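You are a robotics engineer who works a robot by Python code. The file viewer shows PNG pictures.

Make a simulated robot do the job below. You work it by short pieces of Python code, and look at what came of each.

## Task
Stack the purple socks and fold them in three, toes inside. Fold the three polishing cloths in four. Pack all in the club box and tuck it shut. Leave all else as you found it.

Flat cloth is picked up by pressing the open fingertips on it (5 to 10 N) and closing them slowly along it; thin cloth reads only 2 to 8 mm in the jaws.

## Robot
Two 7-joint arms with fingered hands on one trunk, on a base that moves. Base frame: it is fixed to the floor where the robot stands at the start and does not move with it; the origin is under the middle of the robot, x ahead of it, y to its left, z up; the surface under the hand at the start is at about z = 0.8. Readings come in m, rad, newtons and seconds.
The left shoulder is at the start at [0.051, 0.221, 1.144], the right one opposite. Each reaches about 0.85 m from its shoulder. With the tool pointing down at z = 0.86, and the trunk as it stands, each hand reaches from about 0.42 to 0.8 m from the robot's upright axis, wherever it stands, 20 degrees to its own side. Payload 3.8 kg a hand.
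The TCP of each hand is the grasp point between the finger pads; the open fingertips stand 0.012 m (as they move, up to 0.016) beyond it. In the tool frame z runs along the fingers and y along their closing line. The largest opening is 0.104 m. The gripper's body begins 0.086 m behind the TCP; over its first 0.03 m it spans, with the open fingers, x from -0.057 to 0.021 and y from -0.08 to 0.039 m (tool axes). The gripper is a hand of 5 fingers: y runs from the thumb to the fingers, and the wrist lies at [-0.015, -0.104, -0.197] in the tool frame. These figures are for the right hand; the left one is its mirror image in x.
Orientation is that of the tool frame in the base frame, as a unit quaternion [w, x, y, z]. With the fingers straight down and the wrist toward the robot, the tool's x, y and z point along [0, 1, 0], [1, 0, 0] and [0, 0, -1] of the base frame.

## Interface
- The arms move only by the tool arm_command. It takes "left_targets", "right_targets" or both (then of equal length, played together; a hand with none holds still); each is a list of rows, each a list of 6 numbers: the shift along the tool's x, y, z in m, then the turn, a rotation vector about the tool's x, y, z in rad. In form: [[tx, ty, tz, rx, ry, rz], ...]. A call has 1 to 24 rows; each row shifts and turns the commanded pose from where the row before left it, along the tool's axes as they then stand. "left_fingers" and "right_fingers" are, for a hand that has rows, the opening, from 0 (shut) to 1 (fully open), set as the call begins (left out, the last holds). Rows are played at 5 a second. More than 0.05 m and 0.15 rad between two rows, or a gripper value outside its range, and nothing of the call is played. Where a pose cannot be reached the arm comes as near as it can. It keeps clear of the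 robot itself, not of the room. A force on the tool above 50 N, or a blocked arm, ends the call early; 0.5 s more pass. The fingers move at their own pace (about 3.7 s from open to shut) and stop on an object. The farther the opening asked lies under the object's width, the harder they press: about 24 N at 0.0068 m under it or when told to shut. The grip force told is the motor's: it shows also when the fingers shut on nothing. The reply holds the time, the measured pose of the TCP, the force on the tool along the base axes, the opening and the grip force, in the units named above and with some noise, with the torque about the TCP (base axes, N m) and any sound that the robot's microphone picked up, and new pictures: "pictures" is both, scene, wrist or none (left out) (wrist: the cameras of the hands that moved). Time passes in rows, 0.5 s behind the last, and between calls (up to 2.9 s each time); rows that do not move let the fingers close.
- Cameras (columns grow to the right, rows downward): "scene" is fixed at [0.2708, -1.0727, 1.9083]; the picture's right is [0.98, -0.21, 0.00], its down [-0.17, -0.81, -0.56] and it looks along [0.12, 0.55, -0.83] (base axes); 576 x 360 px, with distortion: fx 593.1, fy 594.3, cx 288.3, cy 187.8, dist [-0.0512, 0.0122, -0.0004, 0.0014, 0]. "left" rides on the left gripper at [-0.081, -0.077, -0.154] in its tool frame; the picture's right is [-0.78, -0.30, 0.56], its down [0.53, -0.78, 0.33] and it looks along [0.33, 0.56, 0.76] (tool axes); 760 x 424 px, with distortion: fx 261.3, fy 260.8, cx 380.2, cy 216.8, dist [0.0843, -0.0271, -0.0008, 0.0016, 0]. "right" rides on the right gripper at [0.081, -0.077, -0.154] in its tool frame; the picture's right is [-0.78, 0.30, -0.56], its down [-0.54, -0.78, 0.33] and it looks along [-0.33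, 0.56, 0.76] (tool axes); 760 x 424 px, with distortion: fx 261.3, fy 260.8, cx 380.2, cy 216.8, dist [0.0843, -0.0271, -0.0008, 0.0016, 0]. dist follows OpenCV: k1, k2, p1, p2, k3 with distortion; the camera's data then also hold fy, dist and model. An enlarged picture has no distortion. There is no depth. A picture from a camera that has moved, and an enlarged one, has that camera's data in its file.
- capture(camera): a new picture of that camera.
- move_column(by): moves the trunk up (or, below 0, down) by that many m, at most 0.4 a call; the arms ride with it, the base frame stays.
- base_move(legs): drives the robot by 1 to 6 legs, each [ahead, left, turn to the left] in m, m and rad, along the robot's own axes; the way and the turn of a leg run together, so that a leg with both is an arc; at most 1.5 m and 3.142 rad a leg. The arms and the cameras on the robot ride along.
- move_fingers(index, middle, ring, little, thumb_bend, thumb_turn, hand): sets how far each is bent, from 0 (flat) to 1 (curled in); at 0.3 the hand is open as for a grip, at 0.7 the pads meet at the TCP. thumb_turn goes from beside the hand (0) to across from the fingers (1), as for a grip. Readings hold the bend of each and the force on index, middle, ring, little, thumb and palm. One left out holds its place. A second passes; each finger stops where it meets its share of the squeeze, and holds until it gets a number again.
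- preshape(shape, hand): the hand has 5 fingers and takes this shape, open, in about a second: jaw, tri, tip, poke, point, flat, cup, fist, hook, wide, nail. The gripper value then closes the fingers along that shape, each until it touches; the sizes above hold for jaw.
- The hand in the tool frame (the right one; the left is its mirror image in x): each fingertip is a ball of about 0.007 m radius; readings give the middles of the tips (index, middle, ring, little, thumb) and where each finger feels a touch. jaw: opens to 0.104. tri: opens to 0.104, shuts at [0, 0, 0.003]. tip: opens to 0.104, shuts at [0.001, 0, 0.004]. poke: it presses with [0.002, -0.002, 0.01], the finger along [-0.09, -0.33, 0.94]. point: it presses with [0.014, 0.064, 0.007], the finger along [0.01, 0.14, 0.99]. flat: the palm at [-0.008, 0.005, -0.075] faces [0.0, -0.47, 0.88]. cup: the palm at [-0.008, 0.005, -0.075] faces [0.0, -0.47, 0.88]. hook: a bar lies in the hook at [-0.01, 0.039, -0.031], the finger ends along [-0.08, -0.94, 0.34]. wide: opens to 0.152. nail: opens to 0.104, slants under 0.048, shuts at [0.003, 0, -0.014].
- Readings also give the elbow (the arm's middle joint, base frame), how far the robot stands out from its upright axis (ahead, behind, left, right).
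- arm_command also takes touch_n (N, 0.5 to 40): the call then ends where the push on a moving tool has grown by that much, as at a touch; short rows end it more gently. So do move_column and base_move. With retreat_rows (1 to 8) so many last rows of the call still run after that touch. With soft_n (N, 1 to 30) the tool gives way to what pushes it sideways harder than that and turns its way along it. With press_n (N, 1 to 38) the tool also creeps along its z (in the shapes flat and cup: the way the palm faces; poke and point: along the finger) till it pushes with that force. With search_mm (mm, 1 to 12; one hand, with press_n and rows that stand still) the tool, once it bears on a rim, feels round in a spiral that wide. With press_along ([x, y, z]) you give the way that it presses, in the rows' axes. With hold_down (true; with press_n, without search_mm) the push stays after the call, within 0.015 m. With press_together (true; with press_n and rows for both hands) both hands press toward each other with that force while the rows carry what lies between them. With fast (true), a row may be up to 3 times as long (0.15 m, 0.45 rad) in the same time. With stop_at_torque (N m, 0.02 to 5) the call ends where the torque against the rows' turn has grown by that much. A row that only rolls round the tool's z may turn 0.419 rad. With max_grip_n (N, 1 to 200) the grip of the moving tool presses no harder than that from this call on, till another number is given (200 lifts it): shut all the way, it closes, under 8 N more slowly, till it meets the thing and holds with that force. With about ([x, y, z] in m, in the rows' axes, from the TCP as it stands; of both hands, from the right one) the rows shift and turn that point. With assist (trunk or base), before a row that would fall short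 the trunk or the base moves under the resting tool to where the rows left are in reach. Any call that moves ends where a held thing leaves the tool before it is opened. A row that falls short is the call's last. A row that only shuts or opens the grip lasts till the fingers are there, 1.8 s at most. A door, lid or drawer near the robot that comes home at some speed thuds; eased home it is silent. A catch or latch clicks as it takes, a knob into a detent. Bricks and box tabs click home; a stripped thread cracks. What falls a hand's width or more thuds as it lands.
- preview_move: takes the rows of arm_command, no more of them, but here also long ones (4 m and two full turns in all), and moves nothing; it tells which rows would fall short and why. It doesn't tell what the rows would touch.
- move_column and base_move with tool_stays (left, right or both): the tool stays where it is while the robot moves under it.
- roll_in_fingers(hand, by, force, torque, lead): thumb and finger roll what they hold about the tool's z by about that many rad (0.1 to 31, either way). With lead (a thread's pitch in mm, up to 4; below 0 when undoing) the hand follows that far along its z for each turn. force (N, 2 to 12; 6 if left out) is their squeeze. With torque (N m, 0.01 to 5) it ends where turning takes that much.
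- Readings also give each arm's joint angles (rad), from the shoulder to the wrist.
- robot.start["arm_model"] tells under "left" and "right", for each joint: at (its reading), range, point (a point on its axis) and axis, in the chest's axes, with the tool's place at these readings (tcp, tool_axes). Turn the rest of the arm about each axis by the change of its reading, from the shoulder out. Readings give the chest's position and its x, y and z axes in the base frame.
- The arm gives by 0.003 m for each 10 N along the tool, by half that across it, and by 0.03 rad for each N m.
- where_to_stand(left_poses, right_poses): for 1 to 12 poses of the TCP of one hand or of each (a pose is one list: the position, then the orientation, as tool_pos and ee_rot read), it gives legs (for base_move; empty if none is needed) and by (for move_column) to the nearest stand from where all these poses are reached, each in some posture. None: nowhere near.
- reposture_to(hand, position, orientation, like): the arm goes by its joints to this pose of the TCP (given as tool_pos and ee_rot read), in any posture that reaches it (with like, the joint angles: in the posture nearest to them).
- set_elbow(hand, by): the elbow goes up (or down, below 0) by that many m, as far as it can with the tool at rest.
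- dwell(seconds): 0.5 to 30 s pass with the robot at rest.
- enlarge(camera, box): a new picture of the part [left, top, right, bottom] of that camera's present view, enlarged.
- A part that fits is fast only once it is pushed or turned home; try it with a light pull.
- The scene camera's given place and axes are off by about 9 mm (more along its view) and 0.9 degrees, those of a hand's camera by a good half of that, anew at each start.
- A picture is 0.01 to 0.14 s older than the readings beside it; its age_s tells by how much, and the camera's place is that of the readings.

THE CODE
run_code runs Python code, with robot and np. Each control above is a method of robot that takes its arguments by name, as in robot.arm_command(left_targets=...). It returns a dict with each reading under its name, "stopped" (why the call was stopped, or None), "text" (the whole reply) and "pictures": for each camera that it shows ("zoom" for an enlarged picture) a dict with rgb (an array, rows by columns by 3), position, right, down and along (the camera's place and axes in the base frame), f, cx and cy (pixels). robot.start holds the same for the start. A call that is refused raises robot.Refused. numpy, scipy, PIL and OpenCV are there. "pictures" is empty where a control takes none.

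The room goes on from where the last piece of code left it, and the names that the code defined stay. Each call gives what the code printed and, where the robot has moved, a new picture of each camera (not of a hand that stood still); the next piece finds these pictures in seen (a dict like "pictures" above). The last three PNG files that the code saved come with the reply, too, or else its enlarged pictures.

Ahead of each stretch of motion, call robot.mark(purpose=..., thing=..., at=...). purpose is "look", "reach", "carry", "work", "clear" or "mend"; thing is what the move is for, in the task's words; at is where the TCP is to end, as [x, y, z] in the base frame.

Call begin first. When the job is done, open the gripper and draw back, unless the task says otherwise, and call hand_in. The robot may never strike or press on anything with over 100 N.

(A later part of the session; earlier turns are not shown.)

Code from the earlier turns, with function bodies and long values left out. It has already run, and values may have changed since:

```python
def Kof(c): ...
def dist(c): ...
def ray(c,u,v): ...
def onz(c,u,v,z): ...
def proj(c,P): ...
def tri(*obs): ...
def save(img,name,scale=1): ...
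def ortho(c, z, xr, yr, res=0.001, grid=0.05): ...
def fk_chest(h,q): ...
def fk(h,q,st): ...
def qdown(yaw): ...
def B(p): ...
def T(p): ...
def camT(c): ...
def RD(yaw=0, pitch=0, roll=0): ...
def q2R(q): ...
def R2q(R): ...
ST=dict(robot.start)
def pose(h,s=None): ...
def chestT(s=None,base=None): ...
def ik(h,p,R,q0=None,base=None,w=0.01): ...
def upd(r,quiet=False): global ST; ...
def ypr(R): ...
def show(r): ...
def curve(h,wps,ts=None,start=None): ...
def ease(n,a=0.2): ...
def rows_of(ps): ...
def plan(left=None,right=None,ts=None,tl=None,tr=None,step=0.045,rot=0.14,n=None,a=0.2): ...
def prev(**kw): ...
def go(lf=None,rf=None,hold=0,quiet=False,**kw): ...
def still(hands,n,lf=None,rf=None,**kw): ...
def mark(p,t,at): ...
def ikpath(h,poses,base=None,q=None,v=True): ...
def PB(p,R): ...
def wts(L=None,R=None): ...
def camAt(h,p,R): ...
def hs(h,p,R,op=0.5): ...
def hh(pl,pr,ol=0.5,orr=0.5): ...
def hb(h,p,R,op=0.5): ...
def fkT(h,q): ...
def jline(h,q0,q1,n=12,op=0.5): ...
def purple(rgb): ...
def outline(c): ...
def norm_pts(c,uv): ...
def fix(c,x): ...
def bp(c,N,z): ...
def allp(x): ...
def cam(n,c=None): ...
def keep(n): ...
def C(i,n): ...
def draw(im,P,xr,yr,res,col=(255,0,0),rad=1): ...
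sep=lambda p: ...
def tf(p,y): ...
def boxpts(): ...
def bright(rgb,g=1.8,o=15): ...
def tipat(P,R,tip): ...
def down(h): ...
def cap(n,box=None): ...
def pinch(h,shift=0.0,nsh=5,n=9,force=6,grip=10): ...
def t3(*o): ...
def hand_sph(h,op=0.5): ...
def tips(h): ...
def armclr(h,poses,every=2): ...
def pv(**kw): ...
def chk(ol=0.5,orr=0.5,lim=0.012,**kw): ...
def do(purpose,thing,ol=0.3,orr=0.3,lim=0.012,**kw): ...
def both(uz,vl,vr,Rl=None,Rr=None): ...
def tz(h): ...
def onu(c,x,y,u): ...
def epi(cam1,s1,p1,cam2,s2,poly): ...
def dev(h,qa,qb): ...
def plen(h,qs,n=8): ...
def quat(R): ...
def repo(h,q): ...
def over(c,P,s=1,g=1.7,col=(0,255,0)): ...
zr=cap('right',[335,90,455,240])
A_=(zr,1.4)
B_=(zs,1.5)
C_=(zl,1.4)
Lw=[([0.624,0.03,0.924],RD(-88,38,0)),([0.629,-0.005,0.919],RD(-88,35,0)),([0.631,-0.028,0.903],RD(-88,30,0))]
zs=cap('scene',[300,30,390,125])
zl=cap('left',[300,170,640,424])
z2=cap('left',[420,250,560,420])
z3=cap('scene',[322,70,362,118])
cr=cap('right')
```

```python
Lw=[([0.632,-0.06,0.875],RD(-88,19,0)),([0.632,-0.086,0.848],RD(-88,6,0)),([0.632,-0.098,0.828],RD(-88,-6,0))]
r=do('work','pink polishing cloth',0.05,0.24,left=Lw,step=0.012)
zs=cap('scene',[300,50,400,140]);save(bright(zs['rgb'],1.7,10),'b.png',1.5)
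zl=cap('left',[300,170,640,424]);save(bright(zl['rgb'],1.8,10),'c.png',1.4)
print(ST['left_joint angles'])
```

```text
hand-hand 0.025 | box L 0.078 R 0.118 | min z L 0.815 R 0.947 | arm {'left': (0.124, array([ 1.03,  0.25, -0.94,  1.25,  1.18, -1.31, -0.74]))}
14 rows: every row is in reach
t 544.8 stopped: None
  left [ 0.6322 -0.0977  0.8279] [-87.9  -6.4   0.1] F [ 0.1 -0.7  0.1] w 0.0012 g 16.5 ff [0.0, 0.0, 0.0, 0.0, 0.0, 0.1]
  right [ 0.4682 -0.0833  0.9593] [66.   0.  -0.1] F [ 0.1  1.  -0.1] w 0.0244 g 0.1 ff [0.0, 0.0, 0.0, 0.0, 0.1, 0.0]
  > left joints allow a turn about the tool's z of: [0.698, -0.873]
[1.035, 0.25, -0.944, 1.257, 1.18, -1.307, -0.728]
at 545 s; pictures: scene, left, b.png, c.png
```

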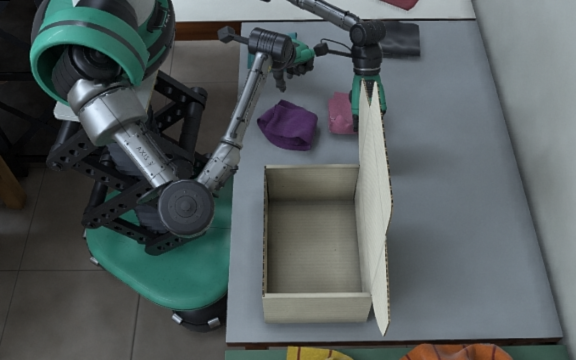

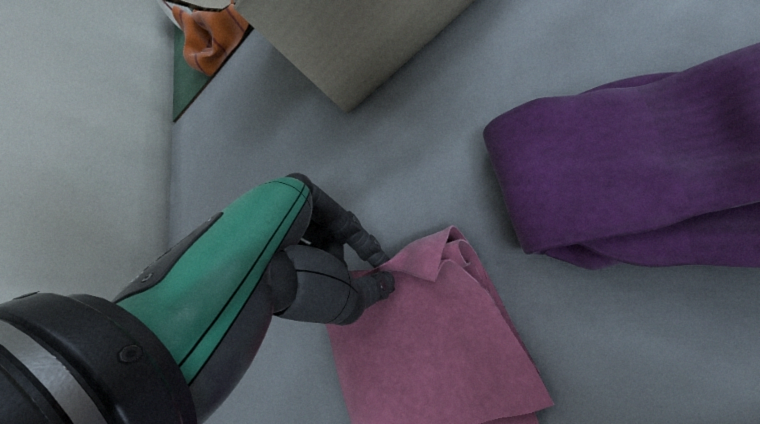

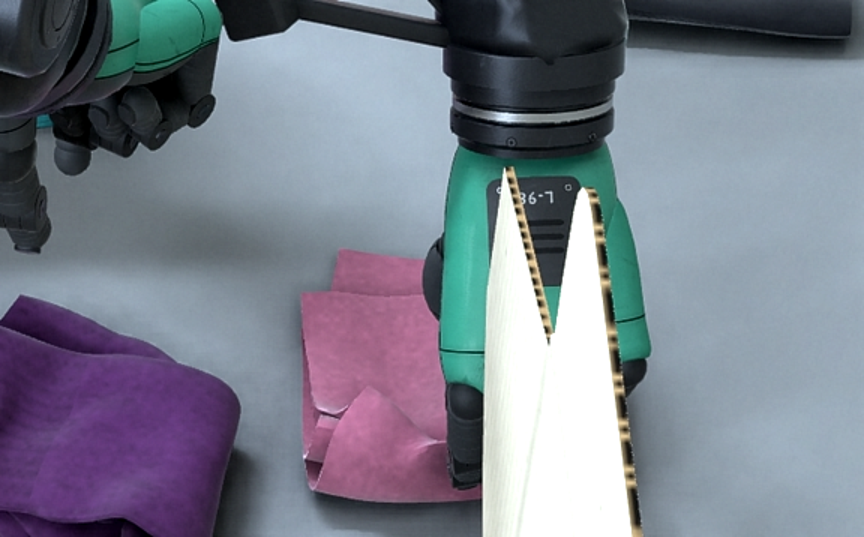

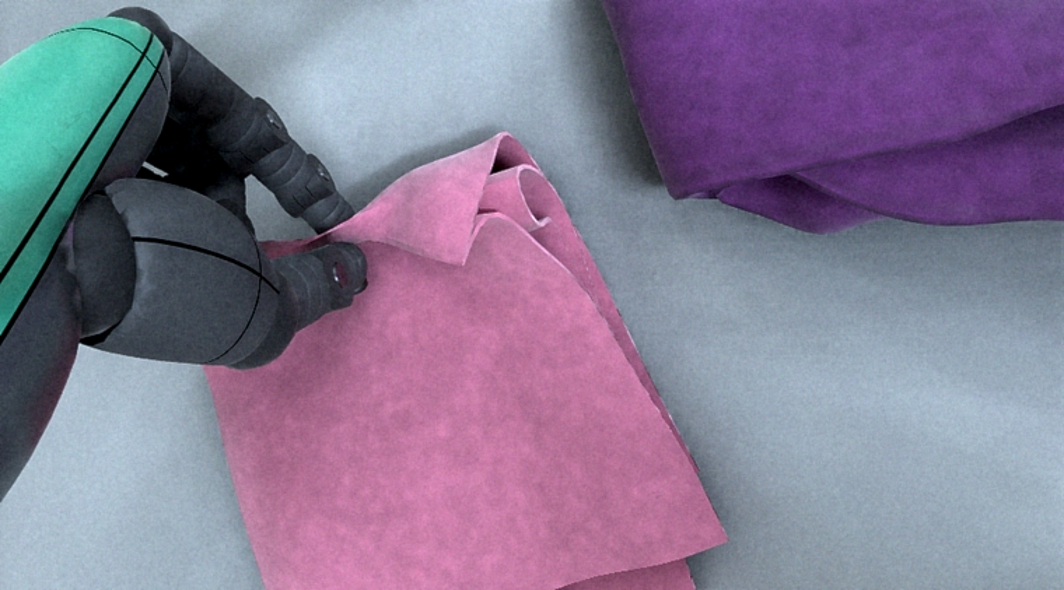

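```python
r=do('work','pink polishing cloth',0.28,0.24,left=[([0.628,-0.134,0.8265],RD(-88,2,0))],right=[([0.445,-0.095,0.962],RD(64,0,0))],n=8,lf=0.28)
zs=cap('scene',[300,50,400,140]);save(bright(zs['rgb'],1.7,10),'b.png',1.5)
zl=cap('left',[300,170,640,424]);save(bright(zl['rgb'],1.8,10),'c.png',1.4)
print(ST['left_joint angles'],tips('left'))
```

```text
hand-hand 0.024 | box L 0.060 R 0.118 | min z L 0.814 R 0.947 | arm {'left': (0.115, array([ 0.98,  0.21, -0.9 ,  1.24,  1.22, -1.2 , -0.78])), 'right': (0.134, array([ 0.98,  0.85, -0.91,  2.35,  1.24, -1.3 ,  0.1 ]))}
8 rows: every row is in reach
t 546.8 stopped: None
  left [ 0.6275 -0.134   0.8261] [-88.    2.2  -0. ] F [ 0.1 -0.9 -0.5] w 0.0318 g 0.1 ff [0.1, 0.1, 0.0, 0.0, 0.1, 0.0]
  right [ 0.4451 -0.0958  0.9617] [64.1 -0.   0.1] F [0.4 1.  0.1] w 0.0244 g 0.0 ff [0.0, 0.0, 0.0, 0.0, 0.0, 0.0]
  > left joints allow a turn about the tool's z of: [0.698, -1.047]
  > right joints allow a turn about the tool's z of: [2.443, -3.316]
[0.979, 0.213, -0.899, 1.243, 1.223, -1.204, -0.782] [[ 0.6282 -0.1557  0.8228]
 [ 0.6263 -0.1114  0.8221]]
at 547 s; pictures: scene, right, left, b.png, c.png
```

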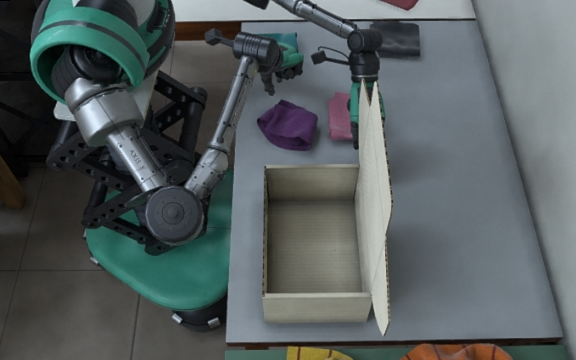

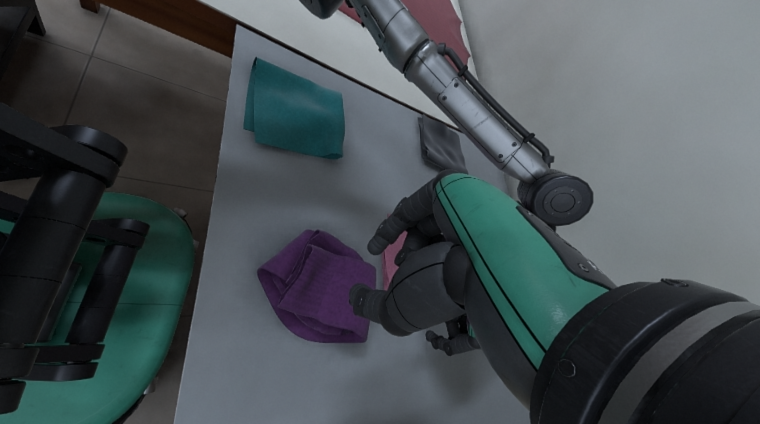

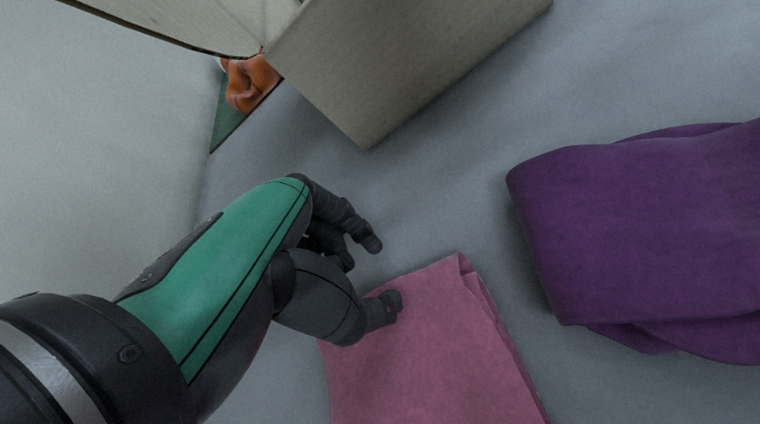

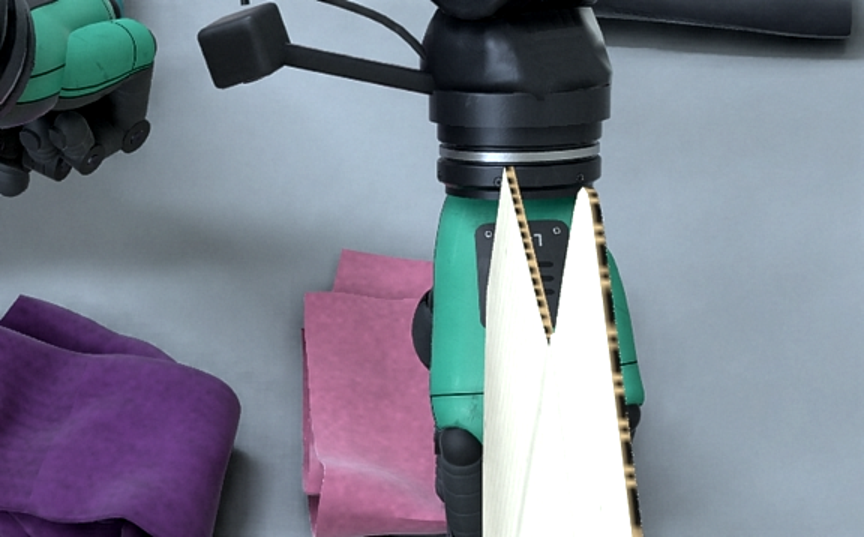

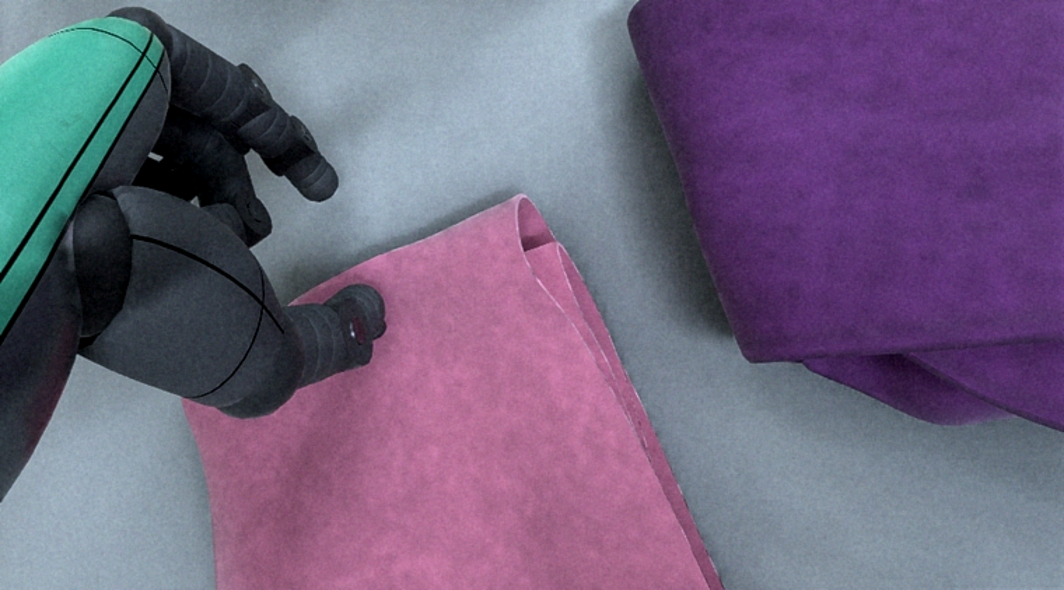

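```python
Lw=[([0.630,-0.128,0.85],RD(-86,4,0)),([0.66,-0.04,0.91],RD(-82,4,0)),([0.70,0.06,0.93],RD(-80,2,0))]
r=do('clear','pink polishing cloth',0.3,0.24,left=Lw,step=0.03)
zs=cap('scene',[235,10,435,165]);save(bright(zs['rgb'],1.6,10),'b.png',2)
zr=cap('right',[240,210,400,360]);save(bright(zr['rgb'],2.2,10),'a.png',1.5)
zl=cap('left',[300,100,700,424]);save(bright(zl['rgb'],1.8,10),'c.png',1.5)
print(ST['left_joint angles'])
```

```text
hand-hand 0.040 | box L 0.047 R 0.130 | min z L 0.814 R 0.950 | arm {'left': (0.116, array([ 1.09,  0.53, -0.67,  1.27,  1.42, -1.45, -0.88]))}
12 rows: every row is in reach
t 549.7 stopped: None
  left [0.6996 0.0596 0.9311] [-79.9   2.1   0.1] F [ 0.4 -0.9 -0.4] w 0.0318 g 0.0 ff [0.0, 0.0, 0.0, 0.0, 0.1, 0.0]
  right [ 0.4451 -0.0957  0.9617] [64.1 -0.   0.1] F [0.3 0.9 0.1] w 0.0244 g 0.0 ff [0.1, 0.1, 0.0, 0.0, 0.1, 0.0]
  > left joints allow a turn about the tool's z of: [0.873, -2.269]
[1.089, 0.541, -0.672, 1.278, 1.422, -1.443, -0.869]
at 550 s; pictures: scene, left, b.png, a.png, c.png
```

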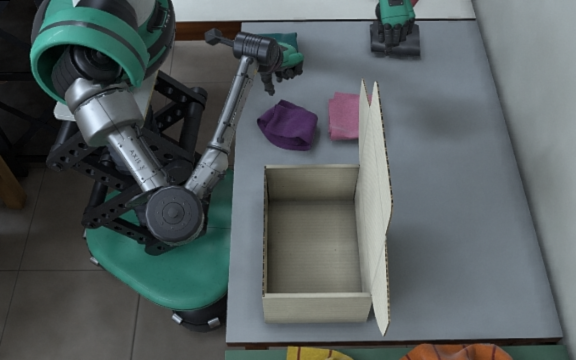

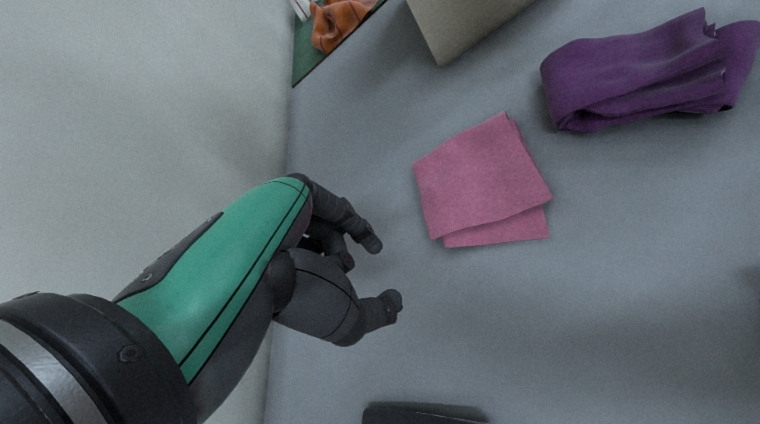

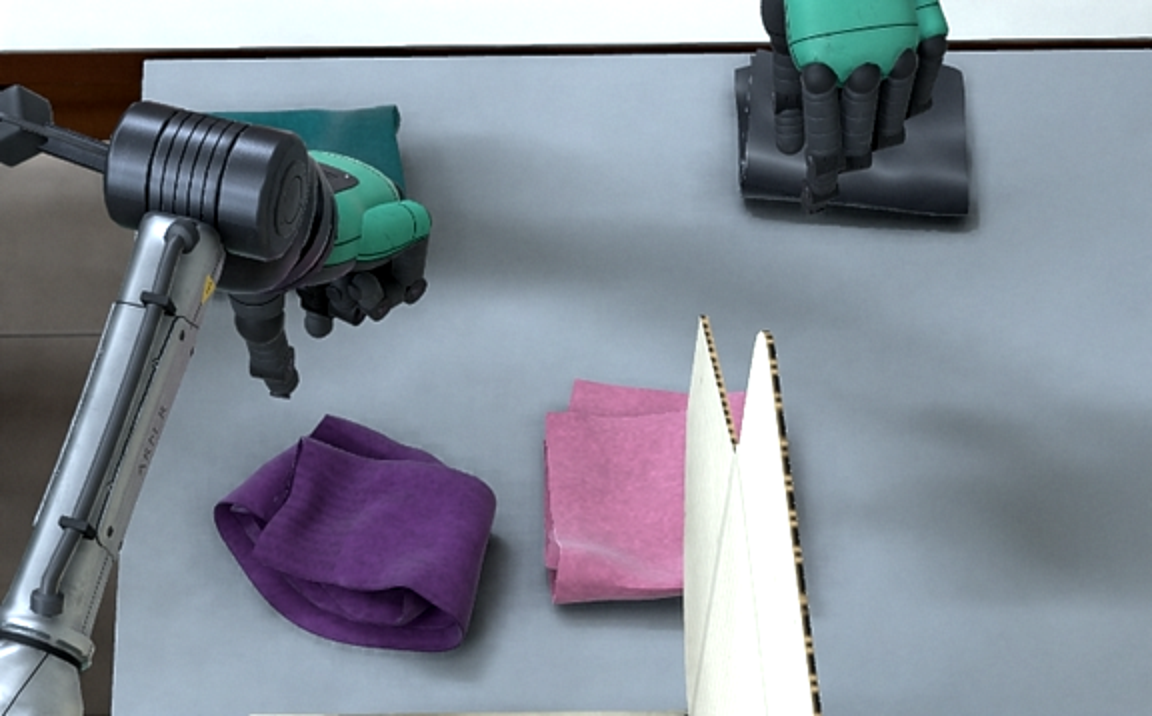

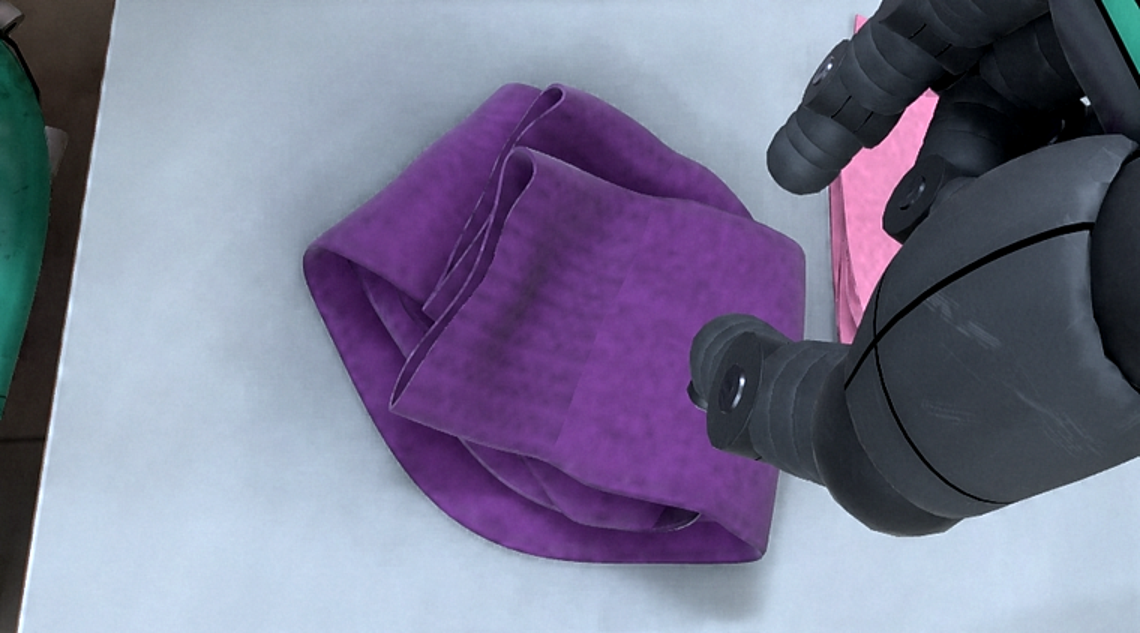

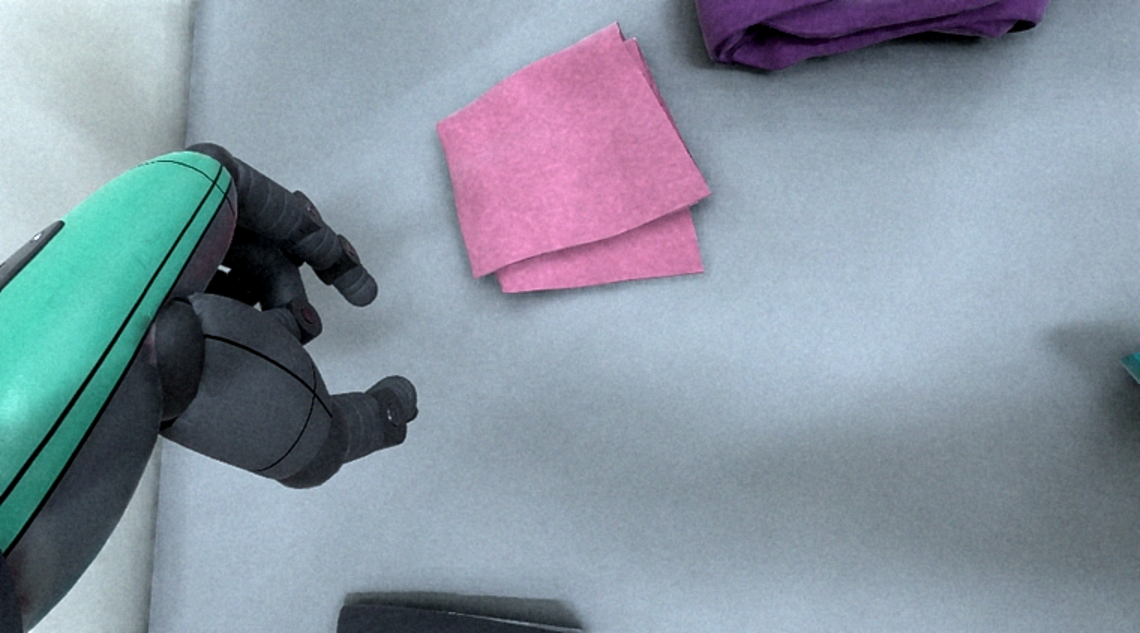

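```python
save(bright(ortho(zs,0.815,(0.36,0.58),(-0.2,0.03),0.00035,0.02),1.8,10),'a.png')
save(bright(ortho(zr,0.815,(0.36,0.58),(-0.2,0.03),0.00035,0.02),2.2,10),'b.png')
zb=cap('scene',[245,150,405,345]);save(bright(zb['rgb'],1.5,10),'c.png',2.2)
```

```text
at 550 s; pictures: a.png, b.png, c.png
```

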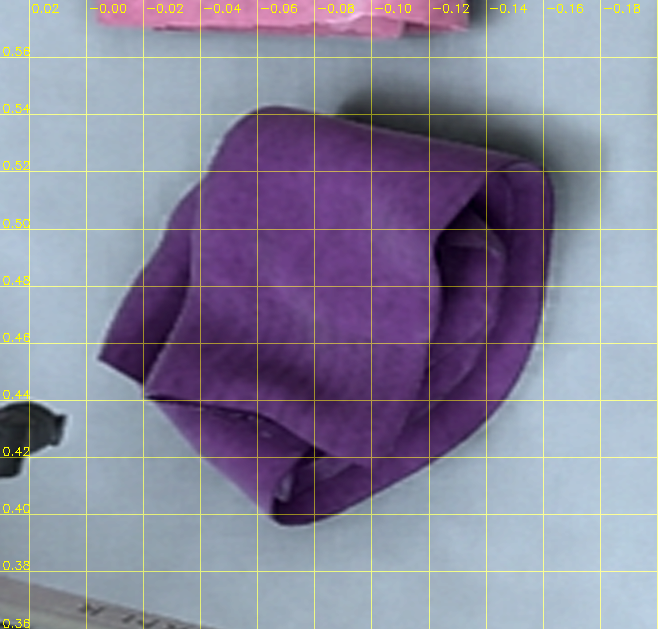

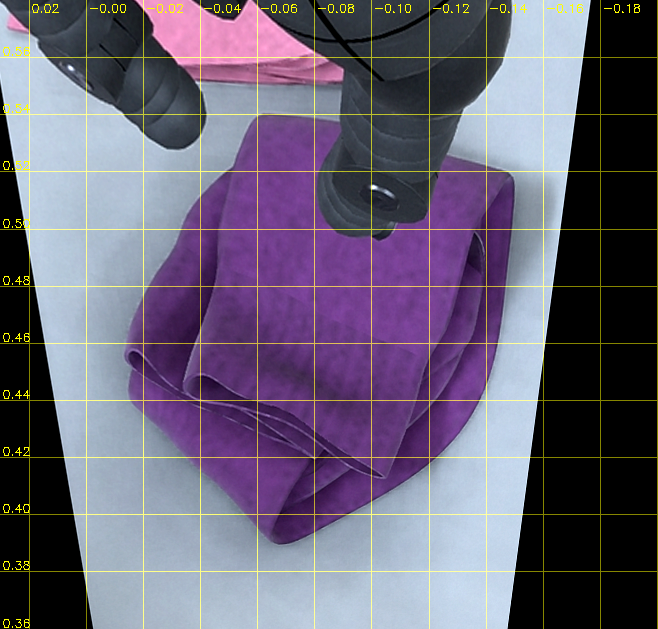

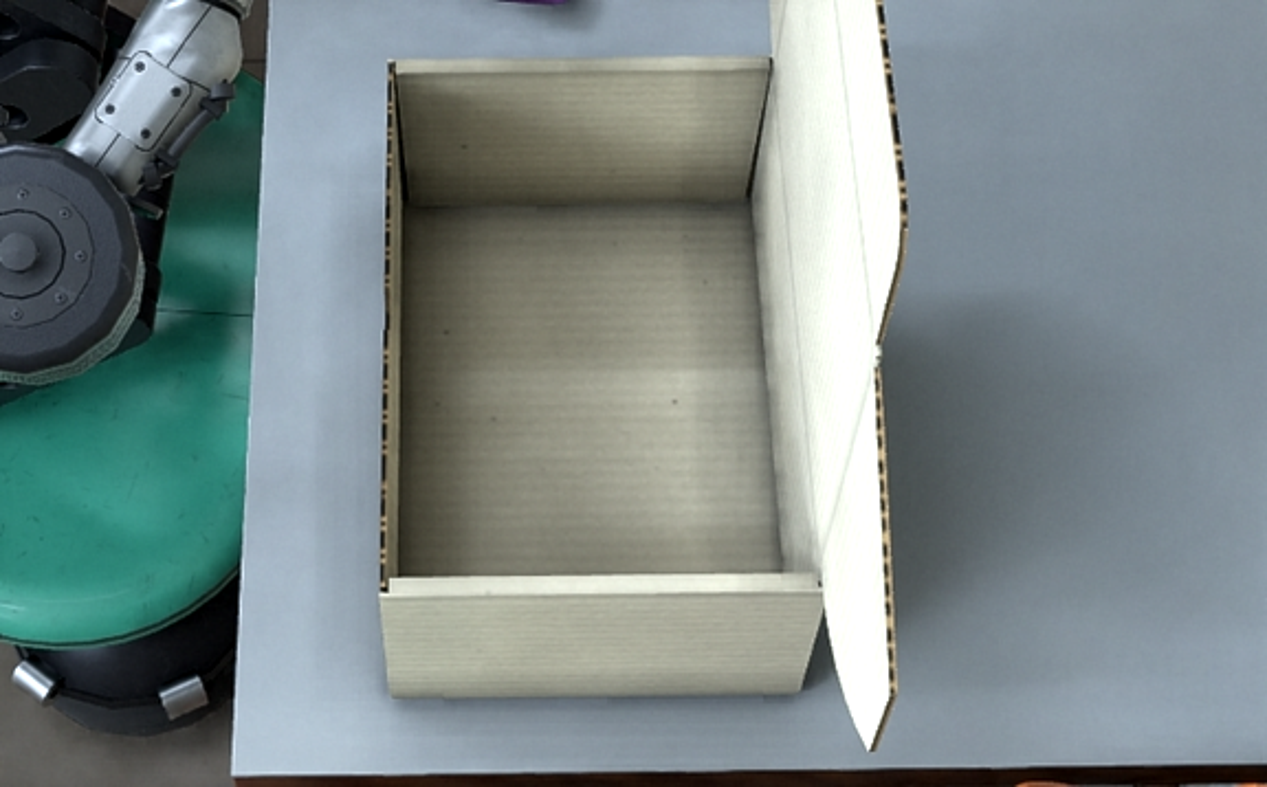

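```python
for p,zz in [((742,197),0.803),((850,207),0.803),((968,213),0.803),((745,178),0.822),((968,190),0.822),((960,68),0.81),((752,55),0.81)]: print('grey',p,onz(zs,p[0]/2,p[1]/2,zz))
for p,zz in [((345,597),0.82),((570,622),0.82)]: print('greyL',p,onz(zl,p[0]/1.5,p[1]/1.5,zz))
for p,zz in [((398,105),0.82),((300,112),0.817),((215,113),0.817)]: print('teal',p,onz(zs,p[0]/2,p[1]/2,zz))
cr=cap('right');save(bright(ortho(cr,0.81,(0.33,0.55),(0.06,0.28),0.00035,0.02),2.2,10),'b.png')
print(ST['left_joint angles'],ST['right_joint angles'])
ikpath('left',[([0.765,0.156,0.85],RD(-92,0,16)),([0.765,0.156,0.818],RD(-92,0,16)),([0.76,0.156,0.9],RD(-92,22,16)),([0.72,0.15,0.98],RD(-92,42,16)),([0.52,0.07,1.1],RD(-95,42,16))])
ikpath('right',[([0.435,0.227,0.85],RD(88,0,0)),([0.435,0.227,0.815],RD(88,0,0)),([0.435,0.227,0.9],RD(88,22,0)),([0.44,0.15,0.98],RD(88,42,0)),([0.5,-0.18,1.1],RD(85,42,0))])
```

```text
grey (742, 197) [0.6922 0.1696 0.803 ]
grey (850, 207) [0.7531 0.1608 0.803 ]
grey (968, 213) [0.8196 0.1553 0.803 ]
grey (745, 178) [0.6914 0.1648 0.822 ]
grey (968, 190) [0.816  0.1537 0.822 ]
grey (960, 68) [0.8282 0.2687 0.81  ]
grey (752, 55) [0.7066 0.2815 0.81  ]
greyL (345, 597) [0.8065 0.146  0.82  ]
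greyL (570, 622) [0.6929 0.163  0.82  ]
teal (398, 105) [0.496  0.2296 0.82  ]
teal (300, 112) [0.4392 0.2277 0.817 ]
teal (215, 113) [0.3899 0.2274 0.817 ]
[1.089, 0.541, -0.672, 1.278, 1.422, -1.443, -0.869] [0.983, 0.848, -0.904, 2.354, 1.248, -1.3, 0.096]
left [0.765 0.156 0.85 ] [-92.  -0.  16.] err 0.0000 0.000 [ 1.08  0.54 -0.65  0.89  1.44 -1.32 -1.59] elb [0.4  0.3  1.04] wr [0.73 0.26 1.04]
left [0.765 0.156 0.818] [-92.  -0.  16.] err 0.0000 0.000 [ 1.06  0.5  -0.65  0.82  1.44 -1.28 -1.66] elb [0.4  0.29 1.03] wr [0.73 0.26 1.01]
left [0.76  0.156 0.9  ] [-92.  22.  16.] err 0.0000 0.000 [ 1.06  0.54 -0.44  0.79  1.71 -1.43 -1.7 ] elb [0.4  0.3  1.04] wr [0.73 0.33 1.04]
left [0.72 0.15 0.98] [-92.  42.  16.] err 0.0000 0.000 [ 0.86  0.61 -0.22  1.06  1.98 -1.46 -1.55] elb [0.36 0.33 1.01] wr [0.69 0.36 1.05]
left [0.52 0.07 1.1 ] [-95.  42.  16.] err 0.0000 0.000 [ 0.36  0.72  0.14  2.15  1.97 -1.27 -0.9 ] elb [0.26 0.37 0.97] wr [0.5  0.28 1.17]
right [0.435 0.227 0.85 ] [88. -0.  0.] err 0.0000 0.000 [ 1.05 -0.19 -1.36  1.4   0.99 -1.11 -0.17] elb [ 0.36 -0.19  1.01] wr [0.45 0.12 1.05]
right [0.435 0.227 0.815] [88. -0.  0.] err 0.0000 0.000 [ 1.   -0.19 -1.39  1.35  0.97 -1.05 -0.21] elb [ 0.35 -0.19  1.  ] wr [0.45 0.12 1.01]
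right [0.435 0.227 0.9  ] [88. 22.  0.] err 0.0000 0.000 [ 0.91  0.   -1.25  1.65  1.04 -0.85 -0.28] elb [ 0.34 -0.25  0.97] wr [0.44 0.06 1.04]
right [0.44 0.15 0.98] [88. 42.  0.] err 0.0000 0.000 [ 0.74  0.29 -1.02  1.96  1.36 -0.72 -0.57] elb [ 0.3  -0.33  0.95] wr [ 0.45 -0.06  1.06]
right [ 0.5  -0.18  1.1 ] [85. 42.  0.] err 0.0000 0.000 [ 0.59  0.73 -0.11  1.97  2.08 -1.36 -0.81] elb [ 0.24 -0.46  0.99] wr [ 0.5  -0.39  1.18]
at 550 s; pictures: b.png
```

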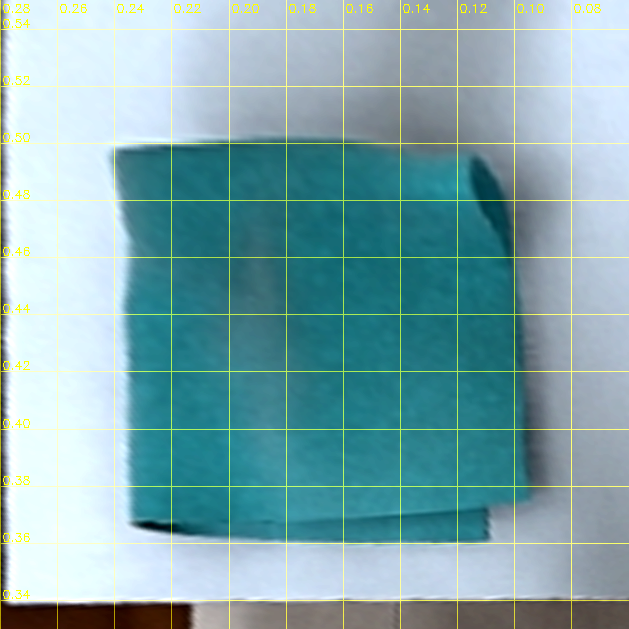

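```python
Lw=[([0.735,0.125,0.895],RD(-90,1,10)),([0.756,0.158,0.85],RD(-95,0,16)),([0.757,0.160,0.821],RD(-95,0,16))]
Rw=[([0.435,0.10,0.92],RD(78,4,0)),([0.430,0.214,0.855],RD(87,2,0)),([0.430,0.221,0.817],RD(88,0,0))]
r=do('reach','grey and teal polishing cloths',0.4,0.4,left=Lw,right=Rw,ts=[0.45,0.8,1],lf=0.4,rf=0.4,step=0.03)
print(ST['left_joint angles'],ST['right_joint angles'],tips('left'),tips('right'))
zl=cap('left',[280,170,560,400]);save(bright(zl['rgb'],2.2,5),'c.png',1.3)
zr=cap('right',[220,170,480,400]);save(bright(zr['rgb'],2.2,5),'a.png',1.3)
zs=cap('scene',[235,0,435,90]);save(bright(zs['rgb'],1.7,5),'b.png',2)
```

```text
hand-hand 0.129 | box L 0.209 R 0.130 | min z L 0.809 R 0.805 | arm {'left': (0.323, array([ 1.06,  0.52, -0.65,  0.84,  1.46, -1.32, -1.69])), 'right': (0.061, array([ 1.01, -0.16, -1.41,  1.4 ,  0.97, -1.05, -0.19]))}
20 rows: every row is in reach
t 554.0 stopped: None
  left [0.7579 0.1604 0.8208] [-95.1   0.   16. ] F [ 0.2 -0.9 -0.4] w 0.042 g 0.0 ff [0.0, 0.0, 0.0, 0.1, 0.0, 0.0]
  right [0.4308 0.2217 0.8179] [87.6  0.4  0.3] F [0.2 0.6 0.1] w 0.0384 g 0.1 ff [0.0, 0.0, 0.0, 0.0, 0.1, 0.1]
  > left joints allow a turn about the tool's z of: [0.349, -1.745]
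  > right joints allow a turn about the tool's z of: [1.222, -0.698]
[1.056, 0.515, -0.635, 0.836, 1.449, -1.326, -1.696] [1.166, -0.147, -1.55, 1.398, 1.108, -0.927, -0.096] [[0.7567 0.1323 0.8169]
 [0.7614 0.1891 0.8174]] [[0.432  0.2486 0.814 ]
 [0.4293 0.1938 0.8143]]
at 554 s; pictures: scene, right, left, c.png, a.png, b.png
```

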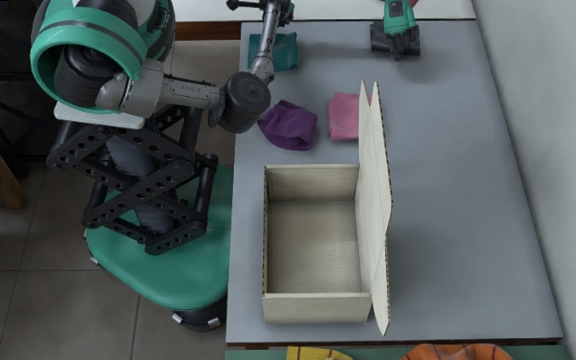

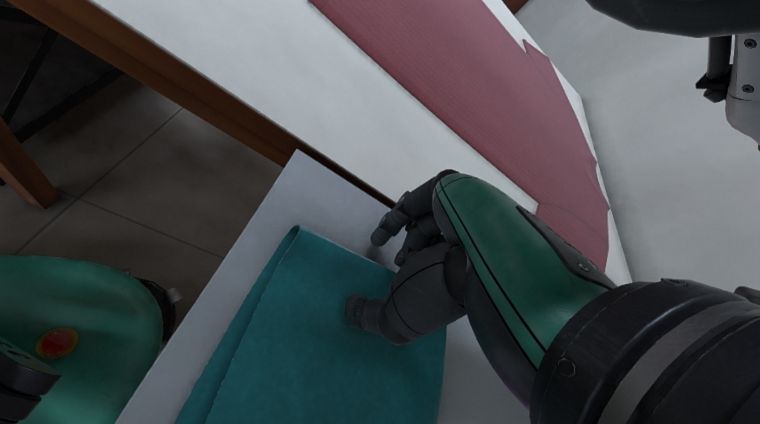

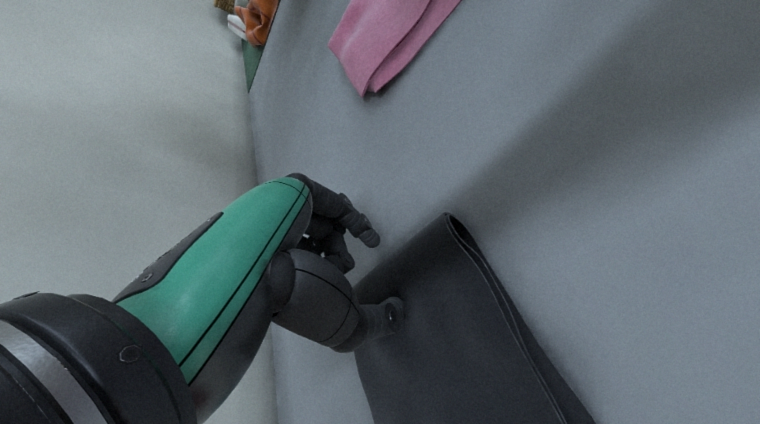

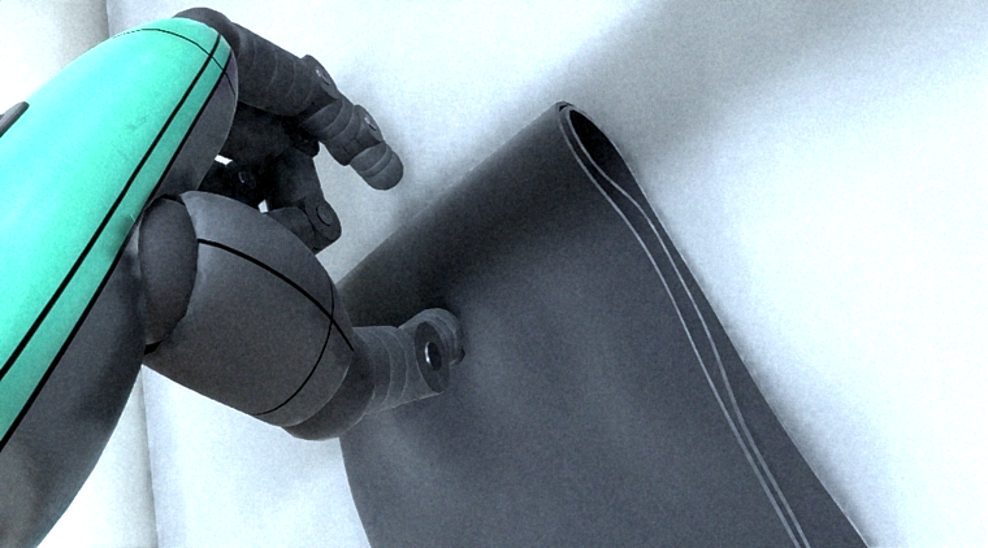

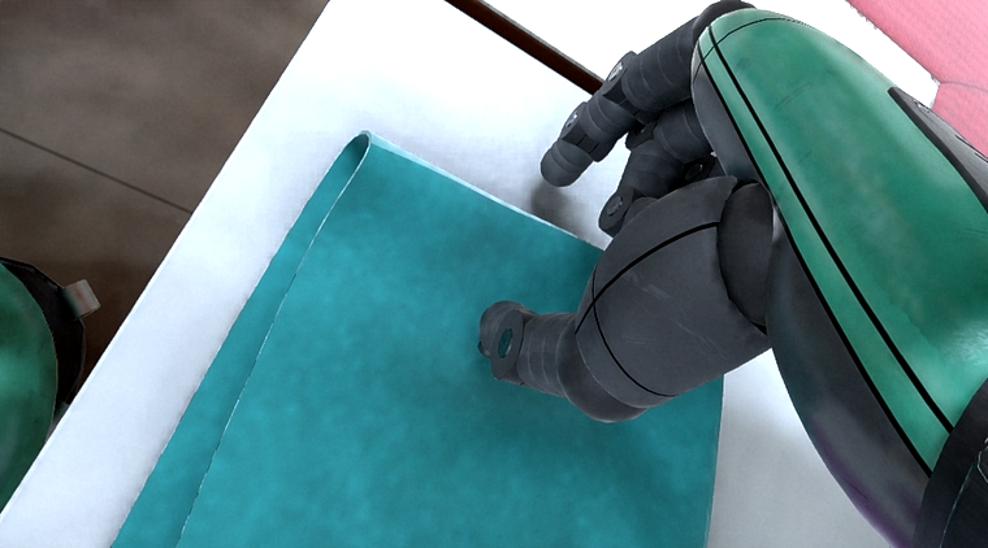

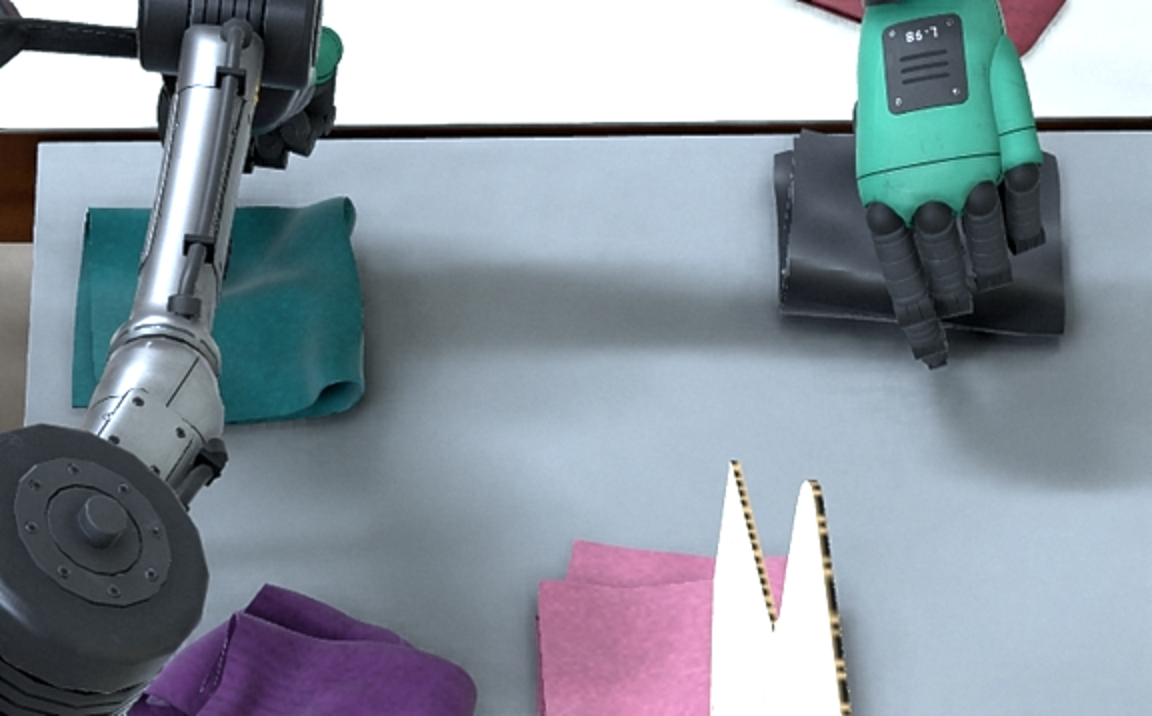

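```python
mark('reach','grey and teal polishing cloths',[0.757,0.178,0.817])
r=still(['left','right'],3,press_n=5)
rows=[[0,-0.0026,0,0,0,0]]*7+[[0.]*6]*2
r=upd(robot.arm_command(left_targets=rows,right_targets=rows,left_fingers=0,right_fingers=0,press_n=5,max_grip_n=14))
print(tips('left'),tips('right'))
zl=cap('left',[280,170,560,400]);save(bright(zl['rgb'],2.2,5),'c.png',1.3)
zr=cap('right',[220,170,480,400]);save(bright(zr['rgb'],2.2,5),'a.png',1.3)
zs=cap('scene',[235,0,435,90]);save(bright(zs['rgb'],1.7,5),'b.png',2)
```

```text
t 555.6 stopped: None
  left [0.759  0.1601 0.8164] [-95.   -0.1  16. ] F [-1.  -0.5  4. ] w 0.0424 g 0.1 ff [0.1, 0.1, 0.1, 0.0, 0.1, 0.0]
  right [0.4299 0.2219 0.8143] [87.6  0.3  0.3] F [0.7 0.4 4.5] w 0.0392 g 0.0 ff [0.1, 0.1, 0.0, 0.1, 0.0, 0.0]
  > left joints allow a turn about the tool's z of: [0.349, -1.571]
  > right joints allow a turn about the tool's z of: [1.222, -0.698]
t 557.9 stopped: None
  left [0.7611 0.1773 0.8167] [-95.1  -0.   16.1] F [ 0.5 -1.5  3. ] w 0.0016 g 14.1 ff [0.5, 0.0, 0.1, 0.0, 0.0, 0.1]
  right [0.4297 0.2043 0.8145] [87.6  0.3  0.2] F [-0.1  1.3  3.2] w 0.0 g 14.4 ff [0.0, 0.0, 0.1, 0.1, 0.0, 0.0]
  > left joints allow a turn about the tool's z of: [0.175, -1.745]
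  > right joints allow a turn about the tool's z of: [1.396, -0.873]
[[0.7602 0.1695 0.8126]
 [0.7635 0.1838 0.8156]] [[0.4273 0.2112 0.81  ]
 [0.4291 0.1951 0.812 ]]
at 558 s; pictures: scene, right, left, c.png, a.png, b.png
```

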